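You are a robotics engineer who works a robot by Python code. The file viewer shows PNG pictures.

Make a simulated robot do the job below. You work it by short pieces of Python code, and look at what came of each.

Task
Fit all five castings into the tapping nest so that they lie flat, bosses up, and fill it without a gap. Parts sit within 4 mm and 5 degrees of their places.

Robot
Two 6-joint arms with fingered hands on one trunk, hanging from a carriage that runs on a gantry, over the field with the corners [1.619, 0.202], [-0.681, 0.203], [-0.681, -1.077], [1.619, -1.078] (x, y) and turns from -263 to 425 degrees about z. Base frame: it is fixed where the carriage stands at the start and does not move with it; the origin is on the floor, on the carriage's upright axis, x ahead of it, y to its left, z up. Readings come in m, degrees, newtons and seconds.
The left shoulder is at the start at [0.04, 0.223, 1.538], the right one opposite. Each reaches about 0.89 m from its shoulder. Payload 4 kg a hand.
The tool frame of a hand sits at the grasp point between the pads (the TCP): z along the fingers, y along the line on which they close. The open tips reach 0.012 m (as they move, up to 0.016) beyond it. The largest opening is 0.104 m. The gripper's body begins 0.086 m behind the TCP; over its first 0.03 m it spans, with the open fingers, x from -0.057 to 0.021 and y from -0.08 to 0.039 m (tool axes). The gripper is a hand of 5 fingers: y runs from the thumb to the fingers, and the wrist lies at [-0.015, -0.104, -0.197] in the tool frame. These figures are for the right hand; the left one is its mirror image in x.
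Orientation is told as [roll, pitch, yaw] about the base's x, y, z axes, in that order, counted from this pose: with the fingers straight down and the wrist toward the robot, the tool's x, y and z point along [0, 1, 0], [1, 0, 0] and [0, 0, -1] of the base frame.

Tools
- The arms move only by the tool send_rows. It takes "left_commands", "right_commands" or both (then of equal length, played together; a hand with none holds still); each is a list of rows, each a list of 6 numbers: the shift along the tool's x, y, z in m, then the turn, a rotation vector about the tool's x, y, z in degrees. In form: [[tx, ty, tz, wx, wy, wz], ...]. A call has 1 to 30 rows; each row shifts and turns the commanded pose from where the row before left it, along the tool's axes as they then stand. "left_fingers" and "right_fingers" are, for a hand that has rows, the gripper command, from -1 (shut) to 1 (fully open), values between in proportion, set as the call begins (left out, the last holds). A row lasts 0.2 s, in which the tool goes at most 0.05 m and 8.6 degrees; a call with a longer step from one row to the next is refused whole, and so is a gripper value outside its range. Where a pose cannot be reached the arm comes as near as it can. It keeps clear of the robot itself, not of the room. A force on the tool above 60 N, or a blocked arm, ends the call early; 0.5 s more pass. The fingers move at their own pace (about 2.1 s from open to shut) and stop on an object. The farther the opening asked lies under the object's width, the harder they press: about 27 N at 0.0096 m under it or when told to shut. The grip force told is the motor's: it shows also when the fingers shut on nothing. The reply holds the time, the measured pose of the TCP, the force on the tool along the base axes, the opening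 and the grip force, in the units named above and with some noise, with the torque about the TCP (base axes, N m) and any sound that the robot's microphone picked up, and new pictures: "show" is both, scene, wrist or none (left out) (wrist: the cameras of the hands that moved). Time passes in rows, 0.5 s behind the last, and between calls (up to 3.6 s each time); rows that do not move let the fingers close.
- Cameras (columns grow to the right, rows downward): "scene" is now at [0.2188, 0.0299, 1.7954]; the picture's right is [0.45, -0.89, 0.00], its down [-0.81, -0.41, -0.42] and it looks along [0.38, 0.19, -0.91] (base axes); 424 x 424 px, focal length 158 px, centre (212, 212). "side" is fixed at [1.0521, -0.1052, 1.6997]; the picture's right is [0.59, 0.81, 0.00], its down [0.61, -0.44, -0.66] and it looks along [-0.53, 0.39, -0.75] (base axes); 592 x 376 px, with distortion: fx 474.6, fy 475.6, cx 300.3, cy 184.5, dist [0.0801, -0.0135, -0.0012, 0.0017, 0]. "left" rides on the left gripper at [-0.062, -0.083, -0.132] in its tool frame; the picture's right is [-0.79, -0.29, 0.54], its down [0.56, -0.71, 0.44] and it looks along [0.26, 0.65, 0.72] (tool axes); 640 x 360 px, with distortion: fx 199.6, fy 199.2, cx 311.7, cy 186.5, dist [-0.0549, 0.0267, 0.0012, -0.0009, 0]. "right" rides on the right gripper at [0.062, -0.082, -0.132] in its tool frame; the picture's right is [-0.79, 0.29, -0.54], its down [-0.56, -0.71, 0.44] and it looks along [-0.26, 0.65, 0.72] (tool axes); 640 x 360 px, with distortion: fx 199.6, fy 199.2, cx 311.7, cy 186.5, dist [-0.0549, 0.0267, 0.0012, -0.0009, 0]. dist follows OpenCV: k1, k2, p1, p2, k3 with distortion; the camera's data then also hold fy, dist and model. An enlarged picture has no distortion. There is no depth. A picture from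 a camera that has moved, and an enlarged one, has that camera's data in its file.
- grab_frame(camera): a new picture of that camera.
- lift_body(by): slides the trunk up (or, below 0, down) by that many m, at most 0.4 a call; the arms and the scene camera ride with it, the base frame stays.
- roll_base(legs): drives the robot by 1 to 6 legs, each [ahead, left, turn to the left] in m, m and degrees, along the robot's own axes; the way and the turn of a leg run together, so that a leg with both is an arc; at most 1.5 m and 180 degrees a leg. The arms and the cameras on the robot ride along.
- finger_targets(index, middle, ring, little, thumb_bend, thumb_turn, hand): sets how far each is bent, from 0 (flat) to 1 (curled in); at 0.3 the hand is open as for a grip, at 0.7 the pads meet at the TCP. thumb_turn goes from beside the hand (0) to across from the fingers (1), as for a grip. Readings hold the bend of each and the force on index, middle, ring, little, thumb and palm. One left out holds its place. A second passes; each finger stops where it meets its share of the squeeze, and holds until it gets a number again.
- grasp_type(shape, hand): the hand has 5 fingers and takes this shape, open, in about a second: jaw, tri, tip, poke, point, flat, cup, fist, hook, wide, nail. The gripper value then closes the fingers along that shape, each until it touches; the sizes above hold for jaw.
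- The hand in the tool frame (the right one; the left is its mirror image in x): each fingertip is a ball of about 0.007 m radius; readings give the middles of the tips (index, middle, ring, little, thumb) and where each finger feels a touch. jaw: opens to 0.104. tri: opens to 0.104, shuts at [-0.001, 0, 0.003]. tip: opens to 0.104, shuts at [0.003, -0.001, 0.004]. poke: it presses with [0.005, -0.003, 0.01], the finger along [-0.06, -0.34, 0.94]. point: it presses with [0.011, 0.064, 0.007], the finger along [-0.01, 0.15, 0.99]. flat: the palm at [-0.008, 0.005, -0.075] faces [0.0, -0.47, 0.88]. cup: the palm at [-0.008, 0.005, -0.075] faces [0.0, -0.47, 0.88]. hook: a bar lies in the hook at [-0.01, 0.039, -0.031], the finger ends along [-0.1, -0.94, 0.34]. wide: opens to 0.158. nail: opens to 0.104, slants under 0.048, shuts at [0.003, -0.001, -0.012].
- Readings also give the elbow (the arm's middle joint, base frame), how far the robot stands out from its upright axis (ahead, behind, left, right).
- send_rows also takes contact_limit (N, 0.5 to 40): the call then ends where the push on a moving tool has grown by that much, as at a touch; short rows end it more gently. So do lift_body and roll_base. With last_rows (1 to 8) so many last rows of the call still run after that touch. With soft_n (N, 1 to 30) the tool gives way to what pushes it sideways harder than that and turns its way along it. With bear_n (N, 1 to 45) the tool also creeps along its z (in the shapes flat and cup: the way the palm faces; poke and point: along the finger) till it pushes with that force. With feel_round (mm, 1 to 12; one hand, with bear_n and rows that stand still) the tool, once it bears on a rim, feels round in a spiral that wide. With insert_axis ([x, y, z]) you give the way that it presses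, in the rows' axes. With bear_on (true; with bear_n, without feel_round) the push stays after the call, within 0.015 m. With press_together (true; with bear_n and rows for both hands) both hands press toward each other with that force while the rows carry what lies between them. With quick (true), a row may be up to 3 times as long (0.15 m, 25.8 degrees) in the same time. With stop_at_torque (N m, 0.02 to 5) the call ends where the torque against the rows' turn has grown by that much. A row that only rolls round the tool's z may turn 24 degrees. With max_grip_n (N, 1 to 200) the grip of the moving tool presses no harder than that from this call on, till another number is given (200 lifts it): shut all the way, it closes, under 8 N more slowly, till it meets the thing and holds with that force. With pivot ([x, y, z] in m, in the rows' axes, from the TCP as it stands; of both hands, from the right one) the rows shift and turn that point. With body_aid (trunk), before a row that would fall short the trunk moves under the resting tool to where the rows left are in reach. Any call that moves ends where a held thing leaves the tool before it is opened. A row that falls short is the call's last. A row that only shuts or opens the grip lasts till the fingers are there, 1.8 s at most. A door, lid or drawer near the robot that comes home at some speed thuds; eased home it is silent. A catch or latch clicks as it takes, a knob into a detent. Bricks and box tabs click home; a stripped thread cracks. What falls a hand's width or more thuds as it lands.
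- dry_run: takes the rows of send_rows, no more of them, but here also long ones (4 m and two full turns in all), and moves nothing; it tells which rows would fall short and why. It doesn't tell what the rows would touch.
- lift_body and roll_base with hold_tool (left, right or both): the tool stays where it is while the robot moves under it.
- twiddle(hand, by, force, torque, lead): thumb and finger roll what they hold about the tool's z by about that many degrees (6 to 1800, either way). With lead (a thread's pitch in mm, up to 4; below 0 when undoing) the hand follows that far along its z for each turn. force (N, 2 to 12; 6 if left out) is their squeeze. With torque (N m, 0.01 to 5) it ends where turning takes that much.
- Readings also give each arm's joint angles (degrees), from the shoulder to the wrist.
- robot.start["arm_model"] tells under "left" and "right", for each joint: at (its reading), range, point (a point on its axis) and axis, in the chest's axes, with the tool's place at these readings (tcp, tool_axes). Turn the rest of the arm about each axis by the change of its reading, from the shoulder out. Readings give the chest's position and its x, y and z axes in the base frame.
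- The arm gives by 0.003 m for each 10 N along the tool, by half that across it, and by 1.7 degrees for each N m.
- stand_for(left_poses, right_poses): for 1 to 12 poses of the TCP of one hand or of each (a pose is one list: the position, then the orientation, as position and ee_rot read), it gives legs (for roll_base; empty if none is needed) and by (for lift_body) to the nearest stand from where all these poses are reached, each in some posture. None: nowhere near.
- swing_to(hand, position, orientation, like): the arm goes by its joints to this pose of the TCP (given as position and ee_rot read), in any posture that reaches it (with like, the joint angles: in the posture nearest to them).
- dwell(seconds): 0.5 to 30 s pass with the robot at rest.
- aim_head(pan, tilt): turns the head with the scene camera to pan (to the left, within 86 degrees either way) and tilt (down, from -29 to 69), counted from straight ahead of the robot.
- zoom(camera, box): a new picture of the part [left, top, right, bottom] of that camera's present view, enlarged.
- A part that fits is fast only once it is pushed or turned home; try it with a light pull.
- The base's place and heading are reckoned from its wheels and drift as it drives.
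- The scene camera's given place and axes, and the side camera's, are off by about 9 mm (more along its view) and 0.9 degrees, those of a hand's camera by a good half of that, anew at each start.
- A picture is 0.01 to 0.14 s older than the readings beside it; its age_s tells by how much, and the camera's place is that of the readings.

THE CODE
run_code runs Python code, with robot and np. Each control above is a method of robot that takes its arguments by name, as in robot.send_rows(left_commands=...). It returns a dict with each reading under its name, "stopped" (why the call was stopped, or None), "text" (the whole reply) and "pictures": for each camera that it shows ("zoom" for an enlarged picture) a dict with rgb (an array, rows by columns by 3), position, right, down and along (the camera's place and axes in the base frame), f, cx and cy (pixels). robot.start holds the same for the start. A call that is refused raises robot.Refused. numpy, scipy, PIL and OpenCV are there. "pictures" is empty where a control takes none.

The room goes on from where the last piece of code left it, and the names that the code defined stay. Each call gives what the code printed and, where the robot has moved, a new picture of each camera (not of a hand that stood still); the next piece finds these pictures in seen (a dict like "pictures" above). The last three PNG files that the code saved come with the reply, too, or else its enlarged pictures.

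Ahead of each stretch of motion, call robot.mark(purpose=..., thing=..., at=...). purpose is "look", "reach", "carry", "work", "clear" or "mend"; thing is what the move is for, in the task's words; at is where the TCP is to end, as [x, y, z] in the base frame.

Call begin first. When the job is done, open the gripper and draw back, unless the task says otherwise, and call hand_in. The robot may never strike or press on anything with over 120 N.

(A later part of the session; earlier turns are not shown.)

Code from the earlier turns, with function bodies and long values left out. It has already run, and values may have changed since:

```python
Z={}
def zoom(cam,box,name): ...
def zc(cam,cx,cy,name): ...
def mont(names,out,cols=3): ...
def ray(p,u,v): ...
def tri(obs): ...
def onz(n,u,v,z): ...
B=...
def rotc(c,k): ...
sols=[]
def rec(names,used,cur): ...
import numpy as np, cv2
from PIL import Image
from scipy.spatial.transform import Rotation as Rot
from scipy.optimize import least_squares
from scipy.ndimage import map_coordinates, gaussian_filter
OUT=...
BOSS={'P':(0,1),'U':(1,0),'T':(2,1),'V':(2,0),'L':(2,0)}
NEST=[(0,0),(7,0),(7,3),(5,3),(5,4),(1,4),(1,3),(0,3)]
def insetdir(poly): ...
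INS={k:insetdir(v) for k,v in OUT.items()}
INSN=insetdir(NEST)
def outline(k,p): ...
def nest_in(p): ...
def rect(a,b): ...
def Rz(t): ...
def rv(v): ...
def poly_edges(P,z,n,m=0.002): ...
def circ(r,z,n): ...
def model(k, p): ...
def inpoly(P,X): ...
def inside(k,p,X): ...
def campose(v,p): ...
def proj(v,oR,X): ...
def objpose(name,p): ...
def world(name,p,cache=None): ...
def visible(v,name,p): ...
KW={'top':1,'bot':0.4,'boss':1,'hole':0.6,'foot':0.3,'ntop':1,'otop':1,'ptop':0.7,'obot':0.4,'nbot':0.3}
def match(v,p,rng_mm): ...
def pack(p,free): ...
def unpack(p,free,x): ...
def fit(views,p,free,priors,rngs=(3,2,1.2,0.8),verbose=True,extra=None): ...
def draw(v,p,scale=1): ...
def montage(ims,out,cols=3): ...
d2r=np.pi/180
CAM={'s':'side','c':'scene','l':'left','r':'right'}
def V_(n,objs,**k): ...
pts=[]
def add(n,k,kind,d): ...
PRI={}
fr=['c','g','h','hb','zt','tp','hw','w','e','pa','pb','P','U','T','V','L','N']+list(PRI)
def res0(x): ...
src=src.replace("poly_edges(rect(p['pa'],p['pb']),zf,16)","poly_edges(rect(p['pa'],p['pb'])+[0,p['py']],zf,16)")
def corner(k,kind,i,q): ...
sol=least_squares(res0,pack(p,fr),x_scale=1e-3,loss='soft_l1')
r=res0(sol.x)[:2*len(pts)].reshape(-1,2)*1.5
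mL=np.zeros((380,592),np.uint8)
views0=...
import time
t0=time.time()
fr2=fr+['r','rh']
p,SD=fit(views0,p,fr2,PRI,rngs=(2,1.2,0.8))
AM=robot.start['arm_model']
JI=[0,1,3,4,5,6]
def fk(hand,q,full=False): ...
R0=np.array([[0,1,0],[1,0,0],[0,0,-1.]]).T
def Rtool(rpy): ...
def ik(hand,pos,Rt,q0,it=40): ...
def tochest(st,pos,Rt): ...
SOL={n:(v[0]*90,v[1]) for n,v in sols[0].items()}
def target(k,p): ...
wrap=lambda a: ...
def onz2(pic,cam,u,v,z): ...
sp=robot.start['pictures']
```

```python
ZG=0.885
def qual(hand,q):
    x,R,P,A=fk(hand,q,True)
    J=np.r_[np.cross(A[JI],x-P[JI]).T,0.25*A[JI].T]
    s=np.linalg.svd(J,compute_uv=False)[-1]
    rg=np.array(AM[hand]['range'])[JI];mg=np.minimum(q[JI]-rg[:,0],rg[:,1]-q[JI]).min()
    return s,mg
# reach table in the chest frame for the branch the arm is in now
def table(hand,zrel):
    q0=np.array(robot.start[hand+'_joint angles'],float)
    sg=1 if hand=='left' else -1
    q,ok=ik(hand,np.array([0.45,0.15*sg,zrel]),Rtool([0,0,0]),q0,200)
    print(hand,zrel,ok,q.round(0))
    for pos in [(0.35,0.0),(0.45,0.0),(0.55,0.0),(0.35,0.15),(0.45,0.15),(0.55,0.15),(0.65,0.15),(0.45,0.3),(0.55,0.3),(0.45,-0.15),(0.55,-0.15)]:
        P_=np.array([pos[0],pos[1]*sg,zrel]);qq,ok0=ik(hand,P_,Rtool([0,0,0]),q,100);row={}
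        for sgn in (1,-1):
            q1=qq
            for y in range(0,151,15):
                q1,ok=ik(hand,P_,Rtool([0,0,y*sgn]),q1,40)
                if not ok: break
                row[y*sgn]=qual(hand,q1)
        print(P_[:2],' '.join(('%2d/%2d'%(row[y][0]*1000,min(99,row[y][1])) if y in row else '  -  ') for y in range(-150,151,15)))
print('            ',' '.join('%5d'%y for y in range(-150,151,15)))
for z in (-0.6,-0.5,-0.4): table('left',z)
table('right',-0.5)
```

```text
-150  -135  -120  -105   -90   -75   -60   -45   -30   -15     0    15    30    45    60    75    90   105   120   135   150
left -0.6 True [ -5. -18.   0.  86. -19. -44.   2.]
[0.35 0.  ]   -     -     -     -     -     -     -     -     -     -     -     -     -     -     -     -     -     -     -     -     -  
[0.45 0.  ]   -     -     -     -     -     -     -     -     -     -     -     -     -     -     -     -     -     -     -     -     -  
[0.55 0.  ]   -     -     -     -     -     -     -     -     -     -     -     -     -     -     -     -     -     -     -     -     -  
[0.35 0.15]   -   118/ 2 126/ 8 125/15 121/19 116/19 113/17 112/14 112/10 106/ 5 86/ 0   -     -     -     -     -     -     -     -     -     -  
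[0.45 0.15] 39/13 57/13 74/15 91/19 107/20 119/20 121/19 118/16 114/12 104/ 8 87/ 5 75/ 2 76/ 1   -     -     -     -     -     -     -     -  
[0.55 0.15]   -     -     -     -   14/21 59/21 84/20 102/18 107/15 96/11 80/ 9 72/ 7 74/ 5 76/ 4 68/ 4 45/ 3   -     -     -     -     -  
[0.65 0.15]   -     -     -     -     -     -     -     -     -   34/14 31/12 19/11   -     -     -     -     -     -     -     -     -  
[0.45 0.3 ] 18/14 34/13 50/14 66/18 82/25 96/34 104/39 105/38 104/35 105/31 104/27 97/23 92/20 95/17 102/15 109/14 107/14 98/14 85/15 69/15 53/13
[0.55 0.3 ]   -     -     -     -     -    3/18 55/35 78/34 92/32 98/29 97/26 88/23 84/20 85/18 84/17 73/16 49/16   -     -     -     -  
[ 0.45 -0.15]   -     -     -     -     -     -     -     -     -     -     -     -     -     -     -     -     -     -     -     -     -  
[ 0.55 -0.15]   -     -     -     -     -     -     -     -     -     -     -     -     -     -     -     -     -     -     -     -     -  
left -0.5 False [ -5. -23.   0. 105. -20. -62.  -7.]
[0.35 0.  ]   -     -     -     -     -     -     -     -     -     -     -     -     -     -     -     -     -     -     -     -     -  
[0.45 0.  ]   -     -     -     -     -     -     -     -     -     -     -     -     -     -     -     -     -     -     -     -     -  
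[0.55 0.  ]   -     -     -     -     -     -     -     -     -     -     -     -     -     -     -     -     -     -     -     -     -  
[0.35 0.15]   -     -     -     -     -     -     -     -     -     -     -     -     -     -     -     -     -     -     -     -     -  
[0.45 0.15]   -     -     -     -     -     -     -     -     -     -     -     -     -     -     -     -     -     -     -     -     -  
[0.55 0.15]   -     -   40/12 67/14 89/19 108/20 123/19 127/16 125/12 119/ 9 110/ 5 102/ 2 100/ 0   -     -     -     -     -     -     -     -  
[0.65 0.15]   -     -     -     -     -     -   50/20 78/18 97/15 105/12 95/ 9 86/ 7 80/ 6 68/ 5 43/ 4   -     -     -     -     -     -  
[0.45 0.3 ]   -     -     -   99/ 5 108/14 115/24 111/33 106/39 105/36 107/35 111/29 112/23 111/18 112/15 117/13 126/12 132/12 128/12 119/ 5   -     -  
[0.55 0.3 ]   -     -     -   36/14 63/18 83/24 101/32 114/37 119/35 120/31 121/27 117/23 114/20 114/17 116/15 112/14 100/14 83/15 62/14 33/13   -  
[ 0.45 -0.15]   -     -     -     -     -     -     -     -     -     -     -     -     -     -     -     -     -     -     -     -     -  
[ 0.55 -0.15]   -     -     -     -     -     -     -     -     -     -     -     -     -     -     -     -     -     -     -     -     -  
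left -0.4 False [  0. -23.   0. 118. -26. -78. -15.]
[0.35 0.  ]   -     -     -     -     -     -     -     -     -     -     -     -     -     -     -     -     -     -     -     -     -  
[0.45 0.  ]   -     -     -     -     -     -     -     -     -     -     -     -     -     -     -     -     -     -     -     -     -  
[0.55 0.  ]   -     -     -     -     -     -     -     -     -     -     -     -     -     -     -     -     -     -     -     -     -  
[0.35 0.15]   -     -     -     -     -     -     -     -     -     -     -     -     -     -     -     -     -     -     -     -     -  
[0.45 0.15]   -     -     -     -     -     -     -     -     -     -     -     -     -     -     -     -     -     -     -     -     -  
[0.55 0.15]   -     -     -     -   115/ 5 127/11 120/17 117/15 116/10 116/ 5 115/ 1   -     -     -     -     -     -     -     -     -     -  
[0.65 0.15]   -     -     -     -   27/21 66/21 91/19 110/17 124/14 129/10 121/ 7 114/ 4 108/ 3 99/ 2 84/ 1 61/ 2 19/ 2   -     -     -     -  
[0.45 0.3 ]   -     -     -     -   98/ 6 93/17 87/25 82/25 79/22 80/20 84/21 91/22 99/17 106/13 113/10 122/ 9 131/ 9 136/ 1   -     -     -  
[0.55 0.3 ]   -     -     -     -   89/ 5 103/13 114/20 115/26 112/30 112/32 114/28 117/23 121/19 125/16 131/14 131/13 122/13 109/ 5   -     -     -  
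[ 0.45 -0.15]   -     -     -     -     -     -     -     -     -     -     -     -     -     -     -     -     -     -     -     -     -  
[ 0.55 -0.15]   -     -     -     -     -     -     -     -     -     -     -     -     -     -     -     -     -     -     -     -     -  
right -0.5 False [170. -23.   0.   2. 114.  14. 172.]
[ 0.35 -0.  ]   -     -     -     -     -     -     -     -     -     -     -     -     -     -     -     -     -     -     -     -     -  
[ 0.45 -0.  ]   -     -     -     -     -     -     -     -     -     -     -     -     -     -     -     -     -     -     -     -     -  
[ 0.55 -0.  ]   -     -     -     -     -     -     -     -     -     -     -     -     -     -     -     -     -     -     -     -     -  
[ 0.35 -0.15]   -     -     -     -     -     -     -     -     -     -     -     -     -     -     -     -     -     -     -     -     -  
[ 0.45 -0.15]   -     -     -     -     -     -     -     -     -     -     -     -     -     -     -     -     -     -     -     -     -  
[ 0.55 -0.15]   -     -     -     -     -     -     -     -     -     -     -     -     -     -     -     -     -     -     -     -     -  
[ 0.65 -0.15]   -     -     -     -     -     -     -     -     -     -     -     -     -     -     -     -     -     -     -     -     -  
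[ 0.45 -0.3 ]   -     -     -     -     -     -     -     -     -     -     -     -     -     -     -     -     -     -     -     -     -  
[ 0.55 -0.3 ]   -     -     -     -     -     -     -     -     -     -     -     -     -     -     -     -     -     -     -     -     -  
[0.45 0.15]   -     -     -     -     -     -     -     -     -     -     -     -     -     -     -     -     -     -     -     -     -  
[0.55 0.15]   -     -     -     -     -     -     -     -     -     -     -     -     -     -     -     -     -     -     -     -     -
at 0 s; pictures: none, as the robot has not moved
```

```python
def fkv(hand,Q):
    m=AM[hand];n=len(Q);R=np.tile(np.eye(3),(n,1,1));t=np.zeros((n,3));P=[];A=[]
    for j in JI:
        a=np.array(m['axis'][j]);a=a/np.linalg.norm(a);pt=np.array(m['point'][j])
        P.append(R@pt+t);A.append(R@a)
        K=np.array([[0,-a[2],a[1]],[a[2],0,-a[0]],[-a[1],a[0],0]]);th=((Q[:,j]-m['at'][j])*d2r)[:,None,None]
        M=np.eye(3)+np.sin(th)*K+(1-np.cos(th))*(K@K)
        t=np.einsum('nij,nj->ni',R,pt-M@pt)+t;R=R@M
    return R@np.array(m['tcp'])+t,R@np.array(m['tool_axes']).T,np.stack(P,1),np.stack(A,1)
def ikv(hand,pos,Rt,Q,it=25):
    Q=Q.copy();rg=np.array(AM[hand]['range'])
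    for _ in range(it):
        x,R,P,A=fkv(hand,Q)
        e=np.c_[pos-x,0.25*Rot.from_matrix(Rt@R.transpose(0,2,1)).as_rotvec()]
        J=np.concatenate([np.cross(A,x[:,None]-P),0.25*A],2).transpose(0,2,1)
        dq=np.einsum('nji,nj->ni',J,np.linalg.solve(J@J.transpose(0,2,1)+1e-4*np.eye(6),e[...,None])[...,0])/d2r
        dq*=np.minimum(1,20/np.maximum(abs(dq).max(1),1e-9))[:,None]
        Q[:,JI]+=dq;Q=np.clip(Q,rg[:,0],rg[:,1])
    ok=np.linalg.norm(e,axis=1)<1e-3
    s=np.linalg.svd(J,compute_uv=False)[:,-1];mg=np.minimum(Q[:,JI]-rg[JI,0],rg[JI,1]-Q[:,JI]).min(1)
    return Q,ok,s,mg,P
t0=time.time()
gx=np.arange(0.0,0.81,0.04);gy=np.arange(0.08,0.85,0.04);gz=np.array([-0.65,-0.6,-0.55,-0.5,-0.45,-0.4,-0.35]);gw=np.arange(-130,171,10)
G=np.array(np.meshgrid(gx,gy,gz,indexing='ij')).reshape(3,-1).T
QU=np.zeros((len(G),len(gw)));EL=np.zeros((len(G),len(gw),3))
i0=list(gw).index(20)
Qs=np.tile(np.array([-10,30,0,90,20,-45,10.]),(len(G),1))
Qc,*_=ikv('left',G,np.tile(Rtool([0,0,20]),(len(G),1,1)),Qs,30)
for rngi in (range(i0,len(gw)),range(i0,-1,-1)):
    Q=Qc
    for i in rngi:
        Q,ok,s,mg,P=ikv('left',G,np.tile(Rtool([0,0,gw[i]]),(len(G),1,1)),Q,7)
        QU[:,i]=ok*np.minimum(s/0.08,mg/15);EL[:,i]=P[:,2]
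print(time.time()-t0)
from scipy.interpolate import RegularGridInterpolator as RGI
QI=RGI((gx,gy,gz),QU.reshape(len(gx),len(gy),len(gz),-1),bounds_error=False,fill_value=0)
EI=RGI((gx,gy,gz),EL.reshape(len(gx),len(gy),len(gz),-1),bounds_error=False,fill_value=0)
S=np.array(np.meshgrid(np.arange(0,0.85,0.025),np.arange(-0.4,0.16,0.025),np.arange(-10,91,10),[1.538,1.488,1.438,1.388,1.338],indexing='ij')).reshape(4,-1).T
def qat(xy,z):
    d=np.array(xy)-S[:,:2];c,s=np.cos(S[:,2]*d2r),np.sin(S[:,2]*d2r)
    X=np.c_[c*d[:,0]+s*d[:,1],-s*d[:,0]+c*d[:,1],z-S[:,3]]
    E=EI(X).reshape(len(S),-1,3);ey=S[:,1:2]+s[:,None]*E[...,0]+c[:,None]*E[...,1]
    return np.minimum(QI(X),(0.65-0.09-ey)/0.05)
best={};yw={}
for k in 'PUTVL':
    a=np.minimum(qat(p[k][:2],ZG),qat(p[k][:2],ZG+0.06));b=np.minimum(qat(target(k,p)[:2],ZG+0.01),qat(target(k,p)[:2],ZG+0.07))
    sh=int(round(wrap((target(k,p)[2]-p[k][2])/d2r)/10));bb=np.zeros_like(b)
    if sh>=0: bb[:,:len(gw)-sh]=b[:,sh:]
    else: bb[:,-sh:]=b[:,:sh]
    m=np.minimum(a,bb);best[k]=m.max(1);yw[k]=gw[m.argmax(1)]
tot=np.min([best[k] for k in best],0)
for h in np.arange(-10,91,10):
    ii=np.where(S[:,2]==h)[0];i=ii[tot[ii].argmax()]
    print(S[i],round(tot[i],2),{k:(round(float(best[k][i]),2),int(yw[k][i])) for k in best})
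```

```text
8.78842544555664
[  0.225   0.075 -10.      1.488] 0.53 {'P': (0.53, 10), 'U': (0.88, -10), 'T': (1.17, 60), 'V': (0.82, -120), 'L': (0.56, -90)}
[0.225 0.025 0.    1.438] 0.36 {'P': (0.47, 0), 'U': (0.9, -20), 'T': (0.94, 60), 'V': (0.37, -130), 'L': (0.36, -90)}
[ 0.3   -0.025 10.     1.488] 0.31 {'P': (0.31, -10), 'U': (0.74, -20), 'T': (1.11, 50), 'V': (0.42, -130), 'L': (0.5, -100)}
[ 0.35  -0.05  20.     1.488] 0.25 {'P': (0.42, -10), 'U': (0.65, -30), 'T': (1.12, 30), 'V': (0.25, -130), 'L': (0.32, -110)}
[ 0.4   -0.125 30.     1.488] 0.19 {'P': (0.23, -10), 'U': (0.5, -10), 'T': (1.22, 60), 'V': (0.19, -130), 'L': (0.75, -110)}
[ 0.6   -0.275 40.     1.488] 0.33 {'P': (0.78, 10), 'U': (0.33, 20), 'T': (0.95, 70), 'V': (0.39, -40), 'L': (0.33, -130)}
[ 0.6   -0.225 50.     1.488] 0.41 {'P': (0.59, -30), 'U': (0.49, 0), 'T': (1.11, 50), 'V': (0.41, -130), 'L': (0.88, -120)}
[ 0.725 -0.225 60.     1.488] 0.58 {'P': (0.9, -60), 'U': (0.8, 0), 'T': (0.97, 40), 'V': (0.58, -30), 'L': (0.82, -130)}
[ 0.825 -0.175 70.     1.488] 0.51 {'P': (0.83, -90), 'U': (1.15, -10), 'T': (0.95, 30), 'V': (0.51, -20), 'L': (0.66, -130)}
[ 0.    -0.4   80.     1.538] 0.0 {'P': (0.0, -130), 'U': (0.0, -130), 'T': (0.0, -130), 'V': (0.0, -130), 'L': (0.0, -130)}
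[ 0.    -0.4   90.     1.538] 0.0 {'P': (0.0, -130), 'U': (0.0, -130), 'T': (0.0, -130), 'V': (0.0, -130), 'L': (0.0, -130)}
at 0 s; pictures: none, as the robot has not moved
```

```python
S=np.array(np.meshgrid(np.arange(-0.05,0.5,0.025),np.arange(-0.2,0.2,0.025),np.arange(-40,21,10),[1.538,1.488,1.438,1.388,1.338],indexing='ij')).reshape(4,-1).T
best={};yw={}
for k in 'PUTVL':
    a=np.minimum(qat(p[k][:2],ZG),qat(p[k][:2],ZG+0.06));b=np.minimum(qat(target(k,p)[:2],ZG+0.01),qat(target(k,p)[:2],ZG+0.07))
    sh=int(round(wrap((target(k,p)[2]-p[k][2])/d2r)/10));bb=np.zeros_like(b)
    if sh>=0: bb[:,:len(gw)-sh]=b[:,sh:]
    else: bb[:,-sh:]=b[:,:sh]
    m=np.minimum(a,bb);best[k]=m.max(1);yw[k]=gw[m.argmax(1)]
for grp in ('PUTVL','UTVL','TVL','PU'):
  tot=np.min([best[k] for k in grp],0);print(grp)
  for h in np.arange(-40,21,10):
    ii=np.where(S[:,2]==h)[0];i=ii[tot[ii].argmax()]
    print(S[i],round(tot[i],2),{k:(round(float(best[k][i]),2),int(yw[k][i])) for k in best})
```

```text
PUTVL
[  0.125   0.1   -40.      1.488] 0.01 {'P': (0.35, 50), 'U': (1.06, 90), 'T': (0.15, 140), 'V': (0.01, -120), 'L': (0.98, -90)}
[  0.2     0.15  -30.      1.488] 0.65 {'P': (0.83, 20), 'U': (0.75, 60), 'T': (0.65, 110), 'V': (0.65, -130), 'L': (0.77, -90)}
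[  0.2     0.1   -20.      1.488] 0.73 {'P': (0.73, 20), 'U': (0.95, 20), 'T': (1.08, 90), 'V': (0.78, -130), 'L': (0.85, -90)}
[  0.225   0.075 -10.      1.488] 0.53 {'P': (0.53, 10), 'U': (0.88, -10), 'T': (1.17, 60), 'V': (0.82, -120), 'L': (0.56, -90)}
[0.225 0.025 0.    1.438] 0.36 {'P': (0.47, 0), 'U': (0.9, -20), 'T': (0.94, 60), 'V': (0.37, -130), 'L': (0.36, -90)}
[ 0.3   -0.025 10.     1.488] 0.31 {'P': (0.31, -10), 'U': (0.74, -20), 'T': (1.11, 50), 'V': (0.42, -130), 'L': (0.5, -100)}
[ 0.35  -0.05  20.     1.488] 0.25 {'P': (0.42, -10), 'U': (0.65, -30), 'T': (1.12, 30), 'V': (0.25, -130), 'L': (0.32, -110)}
UTVL
[  0.05    0.1   -40.      1.488] 0.33 {'P': (0.0, -130), 'U': (0.37, 70), 'T': (0.46, 140), 'V': (0.33, -130), 'L': (1.1, -90)}
[  0.1     0.175 -30.      1.488] 0.8 {'P': (0.0, -130), 'U': (1.03, 50), 'T': (0.8, 120), 'V': (0.82, -110), 'L': (1.18, -80)}
[  0.175   0.1   -20.      1.488] 0.84 {'P': (0.32, 20), 'U': (1.0, 30), 'T': (1.15, 90), 'V': (0.84, -120), 'L': (0.99, -80)}
[  0.175   0.05  -10.      1.488] 0.8 {'P': (0.0, -130), 'U': (0.83, 30), 'T': (1.25, 80), 'V': (0.8, -120), 'L': (1.01, -90)}
[ 0.225 -0.     0.     1.488] 0.75 {'P': (0.0, -130), 'U': (0.76, 10), 'T': (1.26, 60), 'V': (0.75, -130), 'L': (0.84, -90)}
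[ 0.275 -0.025 10.     1.488] 0.5 {'P': (0.0, -130), 'U': (0.59, -10), 'T': (1.15, 40), 'V': (0.71, -130), 'L': (0.5, -100)}
[ 0.325 -0.075 20.     1.488] 0.45 {'P': (0.0, -130), 'U': (0.45, -10), 'T': (1.17, 40), 'V': (0.49, -130), 'L': (0.47, -100)}
TVL
[ -0.025   0.15  -40.      1.488] 0.8 {'P': (0.0, -130), 'U': (0.0, -130), 'T': (0.8, 140), 'V': (0.82, -130), 'L': (1.32, -80)}
[ -0.025   0.125 -30.      1.488] 0.93 {'P': (0.0, -130), 'U': (0.0, -130), 'T': (1.07, 100), 'V': (0.93, -120), 'L': (1.35, -70)}
[  0.025   0.1   -20.      1.488] 0.99 {'P': (0.0, -130), 'U': (0.0, -130), 'T': (1.31, 80), 'V': (0.99, -110), 'L': (1.34, -70)}
[  0.075   0.075 -10.      1.488] 0.98 {'P': (0.0, -130), 'U': (0.0, -130), 'T': (1.36, 70), 'V': (0.98, -110), 'L': (1.05, -80)}
[ 0.125 -0.     0.     1.488] 0.96 {'P': (0.0, -130), 'U': (0.0, -130), 'T': (1.34, 60), 'V': (0.96, -110), 'L': (1.0, -90)}
[ 0.15  -0.1   10.     1.488] 0.93 {'P': (0.0, -130), 'U': (0.0, -130), 'T': (1.26, 70), 'V': (0.93, -120), 'L': (1.14, -90)}
[ 0.225 -0.15  20.     1.488] 0.91 {'P': (0.0, -130), 'U': (0.0, -130), 'T': (1.18, 60), 'V': (0.91, -120), 'L': (1.0, -90)}
PU
[  0.175   0.125 -40.      1.488] 1.0 {'P': (1.01, 60), 'U': (1.0, 90), 'T': (0.0, -130), 'V': (0.0, -130), 'L': (0.94, -100)}
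[  0.225   0.025 -30.      1.488] 1.05 {'P': (1.05, 70), 'U': (1.06, 90), 'T': (0.13, 130), 'V': (0.0, -130), 'L': (0.83, -90)}
[  0.275  -0.025 -20.      1.488] 1.03 {'P': (1.03, 70), 'U': (1.26, 80), 'T': (0.31, 130), 'V': (0.0, -130), 'L': (0.81, -100)}
[  0.4    -0.1   -10.      1.488] 1.03 {'P': (1.03, 110), 'U': (1.13, 90), 'T': (0.0, -130), 'V': (0.0, -130), 'L': (0.08, -110)}
[ 0.425 -0.125  0.     1.488] 1.04 {'P': (1.04, 90), 'U': (1.3, 70), 'T': (0.04, 110), 'V': (0.0, -130), 'L': (0.02, -120)}
[ 0.475 -0.175 10.     1.488] 1.04 {'P': (1.04, 80), 'U': (1.25, 70), 'T': (0.43, -30), 'V': (0.0, -130), 'L': (0.0, -130)}
[ 0.425 -0.125 20.     1.488] 1.0 {'P': (1.02, -10), 'U': (1.0, 10), 'T': (1.14, 80), 'V': (0.0, -130), 'L': (0.85, -110)}
at 0 s; pictures: none, as the robot has not moved
```

```python
def evalS():
    best={};yw={};A={};Bq={}
    for k in 'PUTVL':
        a=np.minimum(qat(p[k][:2],ZG),qat(p[k][:2],ZG+0.06));b=np.minimum(qat(target(k,p)[:2],ZG+0.01),qat(target(k,p)[:2],ZG+0.07))
        sh=int(round(wrap((target(k,p)[2]-p[k][2])/d2r)/10));bb=np.zeros_like(b)
        if sh>=0: bb[:,:len(gw)-sh]=b[:,sh:]
        else: bb[:,-sh:]=b[:,:sh]
        m=np.minimum(a,bb);best[k]=m.max(1);yw[k]=gw[m.argmax(1)];A[k]=a;Bq[k]=bb
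    return best,yw,A,Bq
S=np.array([[0,0,0,z] for z in (1.538,1.488,1.438,1.388,1.338,1.29)])
best,yw,A,Bq=evalS()
for i in range(len(S)): print(S[i],{k:(round(float(best[k][i]),2),int(yw[k][i])) for k in best})
print(gw);print(A['V'][:2].round(1));print(A['L'][:2].round(1))
S=np.array(np.meshgrid(np.arange(0.1,0.5,0.0125),np.arange(-0.2,0.15,0.0125),np.arange(-30,21,5),[1.538,1.513,1.488,1.463,1.438],indexing='ij')).reshape(4,-1).T
best,yw,A,Bq=evalS()
for grp in ('PUTL','PUTV'):
  tot=np.min([best[k] for k in grp],0);print(grp)
  for h in np.arange(-30,21,5):
    ii=np.where(S[:,2]==h)[0];i=ii[tot[ii].argmax()]
    print(S[i],round(tot[i],2),{k:(round(float(best[k][i]),2),int(yw[k][i]+h)) for k in best})
ii=np.where(S[:,3]==1.538)[0];tot=np.min([best[k] for k in 'PUTL'],0);i=ii[tot[ii].argmax()];print(S[i],tot[i])
```

```text
[0.    0.    0.    1.538] {'P': (0.0, -130), 'U': (0.0, -130), 'T': (0.0, -130), 'V': (0.0, -130), 'L': (0.0, -130)}
[0.    0.    0.    1.488] {'P': (0.0, -130), 'U': (0.0, -130), 'T': (1.04, 60), 'V': (0.05, -120), 'L': (0.87, -100)}
[0.    0.    0.    1.438] {'P': (0.0, -130), 'U': (0.0, -130), 'T': (1.33, 60), 'V': (0.33, -110), 'L': (1.03, -80)}
[0.    0.    0.    1.388] {'P': (0.0, -130), 'U': (0.0, -130), 'T': (1.45, 60), 'V': (0.57, -100), 'L': (0.95, -60)}
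[0.    0.    0.    1.338] {'P': (0.0, -130), 'U': (0.0, -130), 'T': (1.37, 60), 'V': (0.21, -70), 'L': (0.86, -50)}
[0.   0.   0.   1.29] {'P': (0.0, -130), 'U': (0.0, -130), 'T': (0.0, -130), 'V': (0.0, -130), 'L': (0.0, -130)}
[-130 -120 -110 -100  -90  -80  -70  -60  -50  -40  -30  -20  -10    0   10   20   30   40   50   60   70   80   90  100  110  120  130  140  150
  160  170]
[[0.  0.  0.  0.  0.  0.  0.  0.  0.  0.  0.  0.  0.  0.  0.  0.  0.  0.  0.  0.  0.  0.  0.  0.  0.  0.  0.  0.  0.  0.  0. ]
 [0.  0.3 0.8 1.2 1.2 1.2 1.1 1.1 1.1 1.1 1.1 1.2 1.2 1.3 1.2 1.1 1.1 1.  1.  0.9 0.8 0.7 0.7 0.8 0.8 0.6 0.2 0.  0.  0.  0. ]]
[[0.  0.  0.  0.  0.  0.  0.  0.  0.  0.  0.  0.  0.  0.  0.  0.  0.  0.  0.  0.  0.  0.  0.  0.  0.  0.  0.  0.  0.  0.  0. ]
 [0.2 0.3 0.6 0.9 1.2 1.4 1.4 1.3 1.2 1.1 0.9 0.7 0.5 0.3 0.1 0.1 0.  0.  0.  0.  0.  0.  0.  0.  0.  0.1 0.1 0.2 0.2 0.  0. ]]
PUTL
[  0.225   0.075 -30.      1.513] 0.84 {'P': (0.86, 30), 'U': (1.29, 50), 'T': (0.84, 100), 'V': (0.0, -160), 'L': (1.01, -110)}
[  0.2125   0.1    -25.       1.488 ] 0.92 {'P': (0.92, 5), 'U': (1.04, 15), 'T': (0.95, 85), 'V': (0.31, -155), 'L': (0.93, -115)}
[  0.225   0.075 -20.      1.488] 0.92 {'P': (0.93, 0), 'U': (0.99, 10), 'T': (1.03, 80), 'V': (0.09, -150), 'L': (0.92, -110)}
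[  0.2875   0.025  -15.       1.513 ] 0.89 {'P': (0.9, -5), 'U': (0.94, 25), 'T': (0.89, 85), 'V': (0.0, -145), 'L': (0.99, -105)}
[  0.3125   0.     -10.       1.513 ] 0.93 {'P': (0.94, 0), 'U': (0.93, 20), 'T': (0.93, 90), 'V': (0.0, -140), 'L': (0.97, -100)}
[ 0.3375 -0.0375 -5.      1.513 ] 0.95 {'P': (0.96, 5), 'U': (0.98, 35), 'T': (0.98, 95), 'V': (0.0, -135), 'L': (0.95, -95)}
[ 0.3625 -0.0625  0.      1.513 ] 0.94 {'P': (0.95, 10), 'U': (0.97, 40), 'T': (1.03, 90), 'V': (0.0, -130), 'L': (0.94, -90)}
[ 0.3875 -0.0875  5.      1.513 ] 0.95 {'P': (0.96, 15), 'U': (0.99, 45), 'T': (1.12, 95), 'V': (0.0, -125), 'L': (0.95, -95)}
[ 0.4125 -0.1125 10.      1.513 ] 0.96 {'P': (0.96, 10), 'U': (1.0, 50), 'T': (1.16, 100), 'V': (0.0, -120), 'L': (0.97, -90)}
[ 0.4375 -0.125  15.      1.513 ] 0.96 {'P': (0.96, 15), 'U': (0.96, 45), 'T': (1.19, 95), 'V': (0.0, -115), 'L': (0.97, -85)}
[ 0.45  -0.1   20.     1.513] 0.97 {'P': (0.99, 10), 'U': (0.97, 20), 'T': (1.24, 100), 'V': (0.0, -110), 'L': (0.97, -100)}
PUTV
[  0.2     0.125 -30.      1.513] 0.75 {'P': (0.78, 0), 'U': (1.04, 30), 'T': (0.91, 90), 'V': (0.75, -160), 'L': (1.11, -90)}
[  0.2      0.1125 -25.       1.488 ] 0.76 {'P': (0.87, -5), 'U': (1.0, 15), 'T': (0.88, 85), 'V': (0.76, -155), 'L': (0.9, -115)}
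[  0.2125   0.1    -20.       1.488 ] 0.78 {'P': (0.78, -10), 'U': (0.96, 0), 'T': (1.03, 70), 'V': (0.81, -150), 'L': (0.79, -110)}
[  0.2375   0.1    -15.       1.488 ] 0.78 {'P': (0.82, -15), 'U': (0.89, -25), 'T': (0.99, 55), 'V': (0.78, -145), 'L': (0.5, -105)}
[  0.2625   0.1    -10.       1.488 ] 0.75 {'P': (0.75, -30), 'U': (0.95, -40), 'T': (0.84, 40), 'V': (0.77, -140), 'L': (0.19, -110)}
[ 0.2625  0.075  -5.      1.488 ] 0.7 {'P': (0.7, -15), 'U': (0.91, -35), 'T': (0.94, 45), 'V': (0.76, -135), 'L': (0.22, -105)}
[0.2875 0.0625 0.     1.513 ] 0.51 {'P': (0.51, -10), 'U': (0.78, -30), 'T': (0.84, 50), 'V': (0.52, -130), 'L': (0.29, -110)}
[0.2625 0.025  5.     1.463 ] 0.41 {'P': (0.41, -5), 'U': (0.78, -25), 'T': (1.04, 45), 'V': (0.46, -125), 'L': (0.1, -105)}
[ 0.3    0.    10.     1.488] 0.39 {'P': (0.39, 0), 'U': (0.74, -20), 'T': (1.07, 50), 'V': (0.39, -120), 'L': (0.3, -100)}
[ 0.325  -0.0375 15.      1.488 ] 0.34 {'P': (0.37, 5), 'U': (0.62, -15), 'T': (1.11, 55), 'V': (0.34, -115), 'L': (0.37, -95)}
[ 0.325  -0.0625 20.      1.463 ] 0.26 {'P': (0.26, 10), 'U': (0.52, -10), 'T': (1.14, 40), 'V': (0.28, -110), 'L': (0.19, -80)}
[  0.1    -0.2   -30.      1.538] 0.0
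at 0 s; pictures: none, as the robot has not moved
```

```python
last=dict(robot.start)
def upd(r):
    global last
    last=dict(last);last.update({k:v for k,v in r.items()});return r
def pose(r=None):
    r=r or last;return np.array(r['left_position'],float),Rtool(r['left_ee_rot'])
def show(r,keys=('t','stopped','left_position','left_ee_rot','left_contact_force','left_ft_torque','left_width','left_gripper_force','left_finger forces','left_joint angles','left_elbow','chest position')):
    for k in keys:
        if k in r: print(k,r[k],end='; ')
    print()
def bez(Pts,t):
    P=[np.array(a,float)[None]*np.ones((len(t),1)) for a in Pts]
    while len(P)>1: P=[a*(1-t[:,None])+b*t[:,None] for a,b in zip(P[:-1],P[1:])]
    return P[0]
def path(p0,Ra,p1,Rb,via=(),dyaw=None,rot=(0,1),vmax=0.045,wmax=8.2,nmin=2,ramp=0.3):
    t=np.linspace(0,1,400);X=bez([p0,*via,p1],t)
    s=np.r_[0,np.cumsum(np.linalg.norm(np.diff(X,axis=0),axis=1))];sn=s/max(s[-1],1e-9) if s[-1]>1e-6 else t
    u=np.clip((sn-rot[0])/(rot[1]-rot[0]),0,1);u=0.6*u+0.4*(3*u*u-2*u**3)
    D=Rb@Ra.T
    y=np.arctan2(D[1,0],D[0,0])
    if dyaw is not None: y=dyaw*d2r+wrap(y/d2r-dyaw)*d2r
    rest=Rot.from_matrix(Rz(-y)@D).as_rotvec()
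    ang=np.hypot(y,np.linalg.norm(rest))/d2r
    c=np.r_[0,np.cumsum(np.maximum(np.diff(s)/vmax,np.diff(u)*ang/wmax)+1e-9)]
    n=max(nmin,int(np.ceil(c[-1])))
    while True:
        w=np.minimum(1,ramp+0.35*np.minimum(np.arange(n),np.arange(n)[::-1]))
        if w.sum()>=c[-1]: break
        n+=1
    cc=np.cumsum(w)/w.sum()*c[-1];out=[]
    for ci in cc:
        ti=np.interp(ci,c,t);ui=np.interp(ti,t,u)
        out.append((bez([p0,*via,p1],np.array([ti]))[0],Rz(y*ui)@rv(rest*ui)@Ra))
    return out
def rows(p0,Ra,poses):
    out=[]
    for q,R in poses:
        out.append([*map(float,Ra.T@(q-p0)),*map(float,Rot.from_matrix(Ra.T@R).as_rotvec()/d2r)]);p0,Ra=q,R
    return out
def simulate(st,q,poses,pr=True):
    worst=[9,999,-9,0]
    for x,R in poses:
        a,b=tochest(st,x,R);q2,ok=ik('left',a,b,q,60);s,mg=qual('left',q2);P=fk('left',q2,True)[2]
        W=P@Rz(st[2]*d2r).T+[st[0],st[1],st[3]]
        worst=[min(worst[0],s*ok),min(worst[1],mg),max(worst[2],W[:,1].max()),max(worst[3],abs(q2-q).max())];q=q2
    if pr: print('sigma %.3f margin %.0f maxy %.3f maxstep %.0f'%tuple(worst),q.round(0),'elbow',W[3].round(2))
    return q
UP=np.array([0,0,1.])
YP={'V':-73,'P':0,'L':-110,'U':15,'T':80}
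DY={k:wrap((target(k,p)[2]-p[k][2])/d2r) for k in YP}
st0=(0,0,0,1.488);st1=(0.225,0.075,-20,1.488)
x,R=pose();x=x-0.05*UP;q=np.array(last['left_joint angles'])
hv=np.r_[p['V'][:2],ZG+0.06];ps=path(x,R,hv,Rtool([0,0,YP['V']]),via=[hv+0.06*UP]);print(len(ps));q=simulate(st0,q,ps)
x,R=ps[-1];q=simulate(st0,q,[(x-UP*a,R) for a in (0.02,0.04,0.06,0.04,0.02,0)])
x=Rz(st1[2]*d2r)@x+[st1[0],st1[1],0];R=Rz(st1[2]*d2r)@R;print('after drive',x)
q=simulate(st1,q,[(x,R)]);yaw=YP['V']+st1[2]
for k in 'VPLUT':
    print(k)
    if k!='V':
        hv=np.r_[p[k][:2],ZG+0.06];ps=path(x,R,hv,Rtool([0,0,YP[k]]),dyaw=YP[k]-yaw);q=simulate(st1,q,ps);x,R=ps[-1];yaw=YP[k]
        q=simulate(st1,q,[(x-UP*a,R) for a in (0.02,0.04,0.06,0.04,0.02,0)])
    hv=np.r_[target(k,p)[:2],ZG+0.06];ps=path(x,R,hv,Rtool([0,0,YP[k]+DY[k]]),dyaw=YP[k]+DY[k]-yaw);q=simulate(st1,q,ps);x,R=ps[-1];yaw=YP[k]+DY[k]
    q=simulate(st1,q,[(x-UP*a,R) for a in (0.02,0.04,0.05,0.04,0.02,0)])
```

```text
11
sigma 0.050 margin 26 maxy 0.522 maxstep 12 [-18.  33.   0. 111.  64. -74. -67.] elbow [-0.02  0.41  1.2 ]
sigma 0.093 margin 33 maxy 0.415 maxstep 4 [-18.  33.   0. 111.  64. -74. -67.] elbow [-0.02  0.41  1.2 ]
after drive [0.6246 0.2605 0.945 ]
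sigma 0.093 margin 33 maxy 0.466 maxstep 0 [-18.  33.   0. 111.  64. -74. -67.] elbow [0.35 0.47 1.2 ]
V
sigma 0.088 margin 18 maxy 0.471 maxstep 9 [ -4.  -5.   0.  92. -42. -87.  89.] elbow [0.33 0.24 1.14]
sigma 0.122 margin 18 maxy 0.271 maxstep 4 [ -4.  -5.   0.  92. -42. -87.  89.] elbow [0.33 0.24 1.14]
P
sigma 0.104 margin 19 maxy 0.329 maxstep 10 [ 17.  18.   0.  67.   7. -50.  17.] elbow [0.49 0.33 1.18]
sigma 0.078 margin 39 maxy 0.329 maxstep 6 [ 17.  18.   0.  67.   7. -50.  17.] elbow [0.49 0.33 1.18]
sigma 0.105 margin 20 maxy 0.369 maxstep 9 [-41.  -3.   0. 123.  -5. -46.   5.] elbow [0.15 0.32 1.21]
sigma 0.098 margin 20 maxy 0.325 maxstep 4 [-41.  -3.   0. 123.  -5. -46.   5.] elbow [0.15 0.32 1.21]
L
sigma 0.075 margin 15 maxy 0.377 maxstep 10 [-32.  -2.   0. 127.  35. -95. -88.] elbow [0.19 0.31 1.18]
sigma 0.075 margin 17 maxy 0.312 maxstep 4 [-32.  -2.   0. 127.  35. -95. -88.] elbow [0.19 0.31 1.18]
sigma 0.076 margin 15 maxy 0.387 maxstep 10 [-30.  -4.   0. 113. -36. -63.  62.] elbow [0.2  0.3  1.17]
sigma 0.093 margin 19 maxy 0.300 maxstep 4 [-30.  -4.   0. 113. -36. -63.  62.] elbow [0.2  0.3  1.17]
U
sigma 0.100 margin 21 maxy 0.471 maxstep 9 [-12.  36.   0.  88.  10. -48.  47.] elbow [0.38 0.47 1.21]
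sigma 0.084 margin 53 maxy 0.471 maxstep 5 [-12.  36.   0.  88.  10. -48.  47.] elbow [0.38 0.47 1.21]
sigma 0.100 margin 16 maxy 0.468 maxstep 9 [-21.  -7.   0. 109. -33. -60.  47.] elbow [0.23 0.26 1.16]
sigma 0.091 margin 16 maxy 0.274 maxstep 4 [-21.  -7.   0. 109. -33. -60.  47.] elbow [0.23 0.26 1.16]
T
sigma 0.084 margin 17 maxy 0.494 maxstep 10 [-48.  28.   0. 116. -14. -84. 122.] elbow [0.2  0.49 1.26]
sigma 0.084 margin 18 maxy 0.494 maxstep 5 [-48.  28.   0. 116. -14. -84. 122.] elbow [0.2  0.49 1.26]
sigma 0.087 margin 15 maxy 0.481 maxstep 12 [-31.  -8.   0. 118. -14. -51.  13.] elbow [0.18 0.28 1.18]
sigma 0.092 margin 15 maxy 0.285 maxstep 4 [-31.  -8.   0. 118. -14. -51.  13.] elbow [0.18 0.28 1.18]
at 0 s; pictures: none, as the robot has not moved
```

```python
robot.mark(purpose='reach',thing='V-shaped casting',at=[float(p['V'][0]),float(p['V'][1]),ZG])
r=upd(robot.lift_body(by=-0.05));show(r)
r=upd(robot.grasp_type(shape='tri',hand='left'));print(r['left_fingertips'],r['left_bend'])
x,R=pose();hv=np.r_[p['V'][:2],ZG+0.06]
ps=path(x,R,hv,Rtool([0,0,YP['V']]),via=[hv+0.06*UP]);rw=rows(x,R,ps)
d=robot.dry_run(left_commands=rw);print(d['text'])
```

```text
t 1.2; stopped None; left_position [0.4082, 0.4966, 1.0462]; left_ee_rot [-0.1, 0.0, -0.1]; left_contact_force [0.5, -1.0, 0.6]; left_ft_torque [-0.01, 0.01, -0.02]; left_width 0.1036; left_gripper_force 0.0; left_finger forces [0.0, 0.0, 0.0, 0.1, 0.0, 0.0]; left_joint angles [-25.6, 60.3, 0.0, 109.9, 37.8, -40.7, 26.9]; left_elbow [-0.0068, 0.5198, 1.3224]; chest position [-0.0003, -0.0001, 1.4884]; 
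[[-0.0102, 0.0582, 0.0033], [0.0095, 0.0587, 0.0033], [0.0262, -0.0064, -0.0512], [0.0421, -0.011, -0.0557], [-0.0003, -0.0589, 0.0025]] [0.3, 0.3, 0.92, 0.92, 0.3, 0.98]
every row is in reach
left fingertips at the last pose, as now bent (base frame): [[0.319, 0.252, 0.941], [0.339, 0.257, 0.94], [0.335, 0.326, 0.995], [0.35, 0.333, 1.001], [0.295, 0.367, 0.942]]
at 2 s; pictures: scene, right, left, side
```

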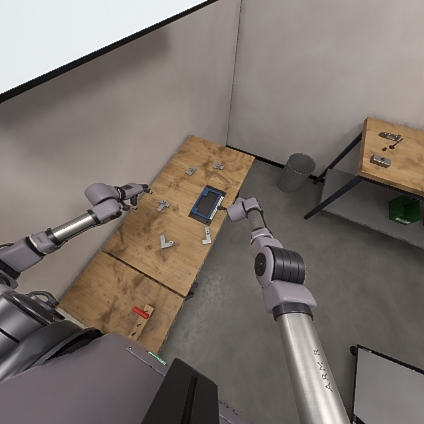

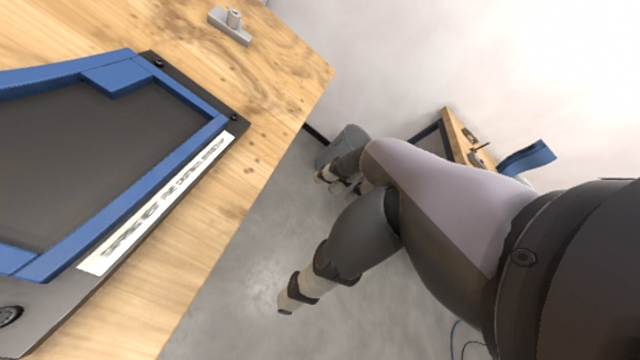

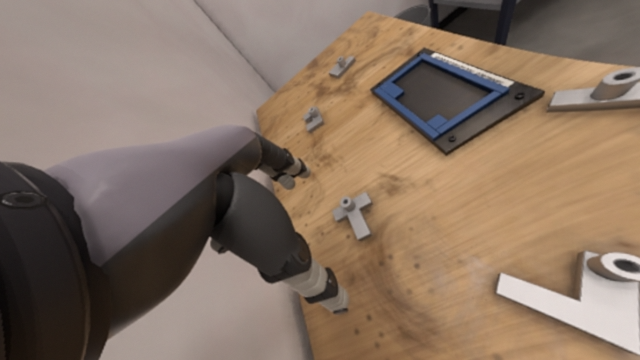

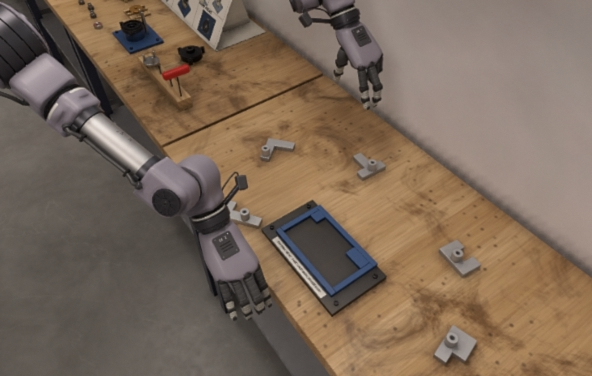

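```python
SIZE={'side':(592,376),'scene':(424,424),'left':(640,360),'right':(640,360)}
SHOTS=[]
def snap(cam,name,objs,pp=None,pad=0.15,shot=None,stand=None,around=None,base=None,**kw):
    pp=pp or p
    pic=base or robot.grab_frame(camera=cam)['pictures'][cam]
    v=dict(pic=pic,cam=cam,stand=stand);oR=campose(v,pp)
    X=np.vstack([world(o,pp)[0] for o in (around or objs)]) if not isinstance(around,np.ndarray) else around
    X=X[((X-oR[0])@oR[1])[:,2]>0.02];uv=proj(v,oR,X);W,H=SIZE[cam]
    uv=np.clip(uv,0,[W,H]);lo,hi=uv.min(0),uv.max(0);c=(lo+hi)/2;s=np.maximum((hi-lo)*(1+2*pad),[W/6,H/6])
    lo=np.clip(c-s/2,0,[W,H]);hi=np.clip(c+s/2,0,[W,H])
    z=robot.zoom(camera=cam,box=[int(lo[0]),int(lo[1]),int(hi[0]),int(hi[1])])['pictures']['zoom'];Z[name]=z
    return dict(name=name,pic=z,cam=cam,objs=objs,shot=shot,stand=stand,**kw)
def newshot(s):
    p[s+'_t']=np.zeros(3);p[s+'_r']=np.zeros(3);PRI[s+'_t']=(0,0.0003);PRI[s+'_r']=(0,0.06*d2r);SHOTS.extend([s+'_t',s+'_r'])
newshot('a0')
for v in views0:
    if v['cam']=='left': v['shot']='a0'
newshot('a1')
views1=[snap('left','l1_'+k,[k],shot='a1',base=seen['left']) for k in 'NTVLUP']
for uv in [(217,47),(265,30),(165,0),(190,105)]: print(uv,onz2(sp['side'],'side',*uv,p['zt']))
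zoom('side',[100,0,300,120],'s_sign')
montage([draw(v,p) for v in views1],'m1.png')
```

```text
(217, 47) [-0.2128  0.4618  0.8559]
(265, 30) [-0.2076  0.6446  0.8559]
(165, 0) [-0.6062  0.4619  0.8559]
(190, 105) [0.0042 0.2536 0.8559]
s_sign {'position': array([ 1.0521, -0.1052,  1.6997]), 'right': array([0.5901, 0.8073, 0.    ]), 'down': array([ 0.608 , -0.4444, -0.658 ]), 'along': array([-0.5312,  0.3883, -0.753 ]), 'f': 1423.4, 'cx': 592.9, 'cy': 557.4, 'age_s': 0.099, 'rgb': (380, 592, 3)}
at 2 s; pictures: s_sign.png, m1.png
```

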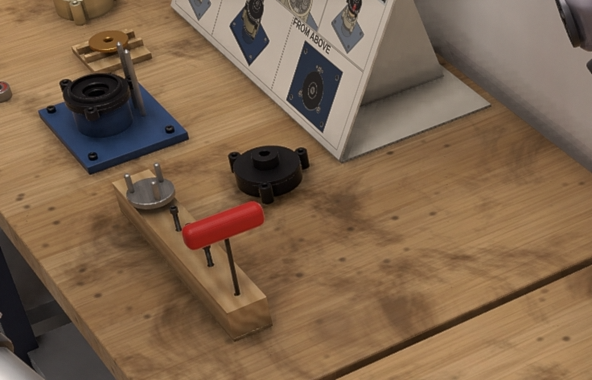

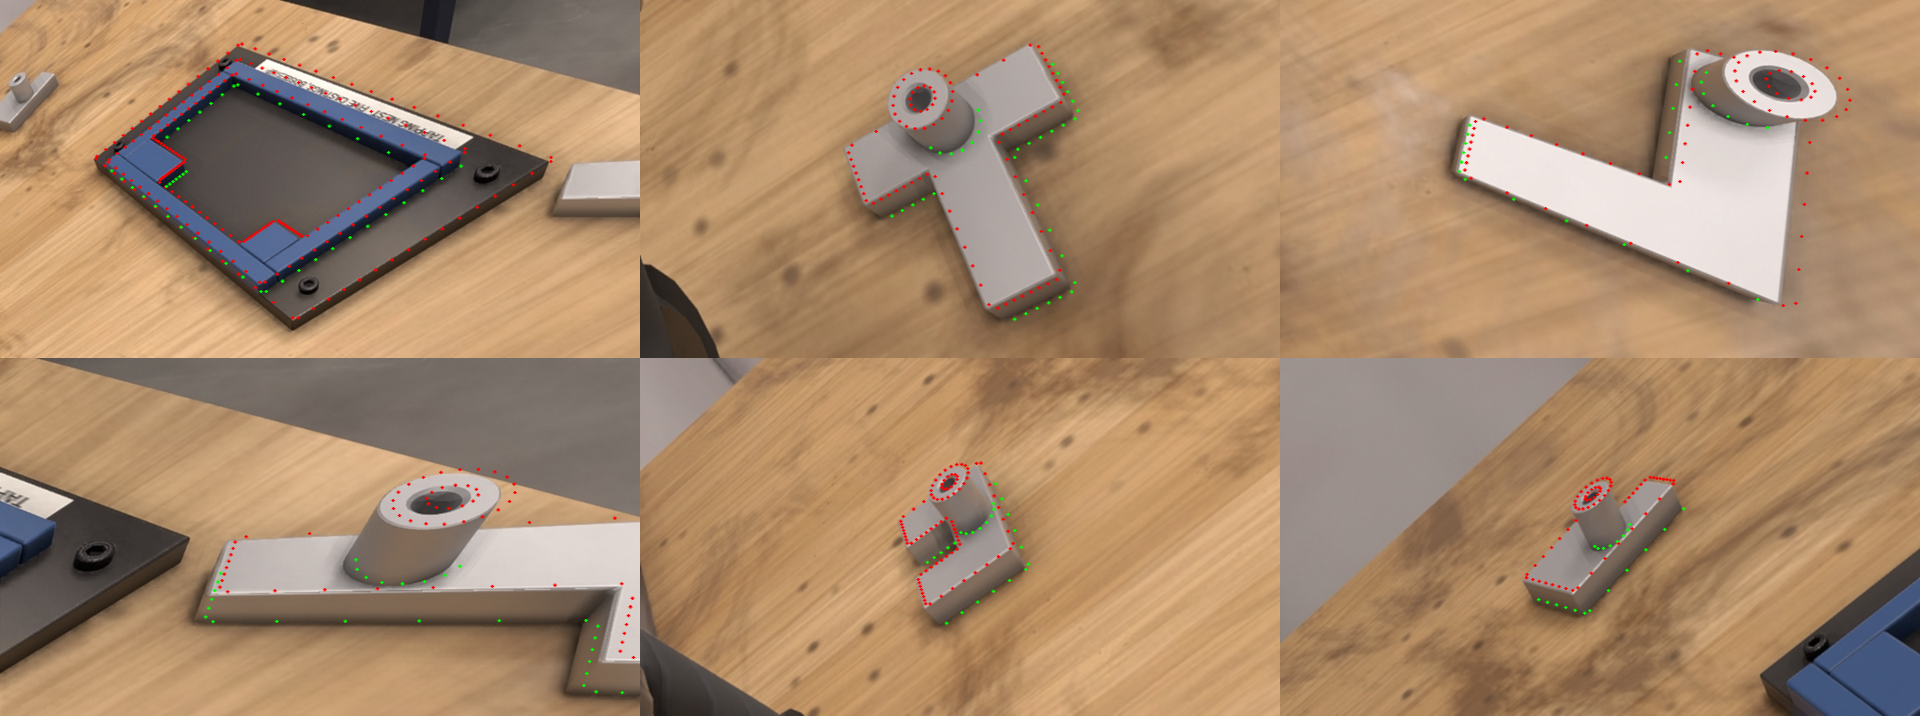

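```python
r=upd(robot.send_rows(left_commands=rw,left_fingers=-0.15,show='wrist'));show(r);print(r['left_fingertips'],hv)
cmd=ps[-1]
newshot('a2')
for s in SHOTS: PRI[s]=(0,0.0006) if s.endswith('_t') else (0,0.12*d2r)
b=r['pictures']['left']
views2=[snap('left','l2_'+k,[k],shot='a2',base=b) for k in 'VL']
montage([draw(v,p) for v in views2],'m1.png',2)
for i in range(3):
    g=robot.grab_frame(camera='left');print(g['pictures']['left']['position'],g['pictures']['left']['along'],g.get('left_position'))
```

```text
t 4.7; stopped None; left_position [0.3119, 0.3096, 0.945]; left_ee_rot [0.0, -0.2, -73.1]; left_contact_force [-0.1, 0.5, 0.1]; left_ft_torque [0.02, -0.01, 0.01]; left_width 0.0426; left_gripper_force 0.1; left_finger forces [0.1, 0.0, 0.0, 0.0, 0.0, 0.1]; left_joint angles [-17.9, 32.5, 0.0, 110.9, 64.6, -73.4, -67.2]; left_elbow [-0.0206, 0.4068, 1.2015]; chest position [-0.0002, -0.0002, 1.4884]; 
[[-0.0078, 0.0284, 0.0046], [0.0103, 0.0292, 0.0041], [0.0266, -0.0074, -0.0563], [0.0427, -0.0105, -0.0627], [-0.0002, -0.03, 0.0034]] [0.3121 0.311  0.945 ]
[0.2292 0.3703 1.0773] [ 0.4354 -0.5465 -0.7153] None
[0.2292 0.3703 1.0773] [ 0.4354 -0.5465 -0.7153] None
[0.2292 0.3703 1.0773] [ 0.4354 -0.5465 -0.7153] None
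at 5 s; pictures: scene, left, side, m1.png
```

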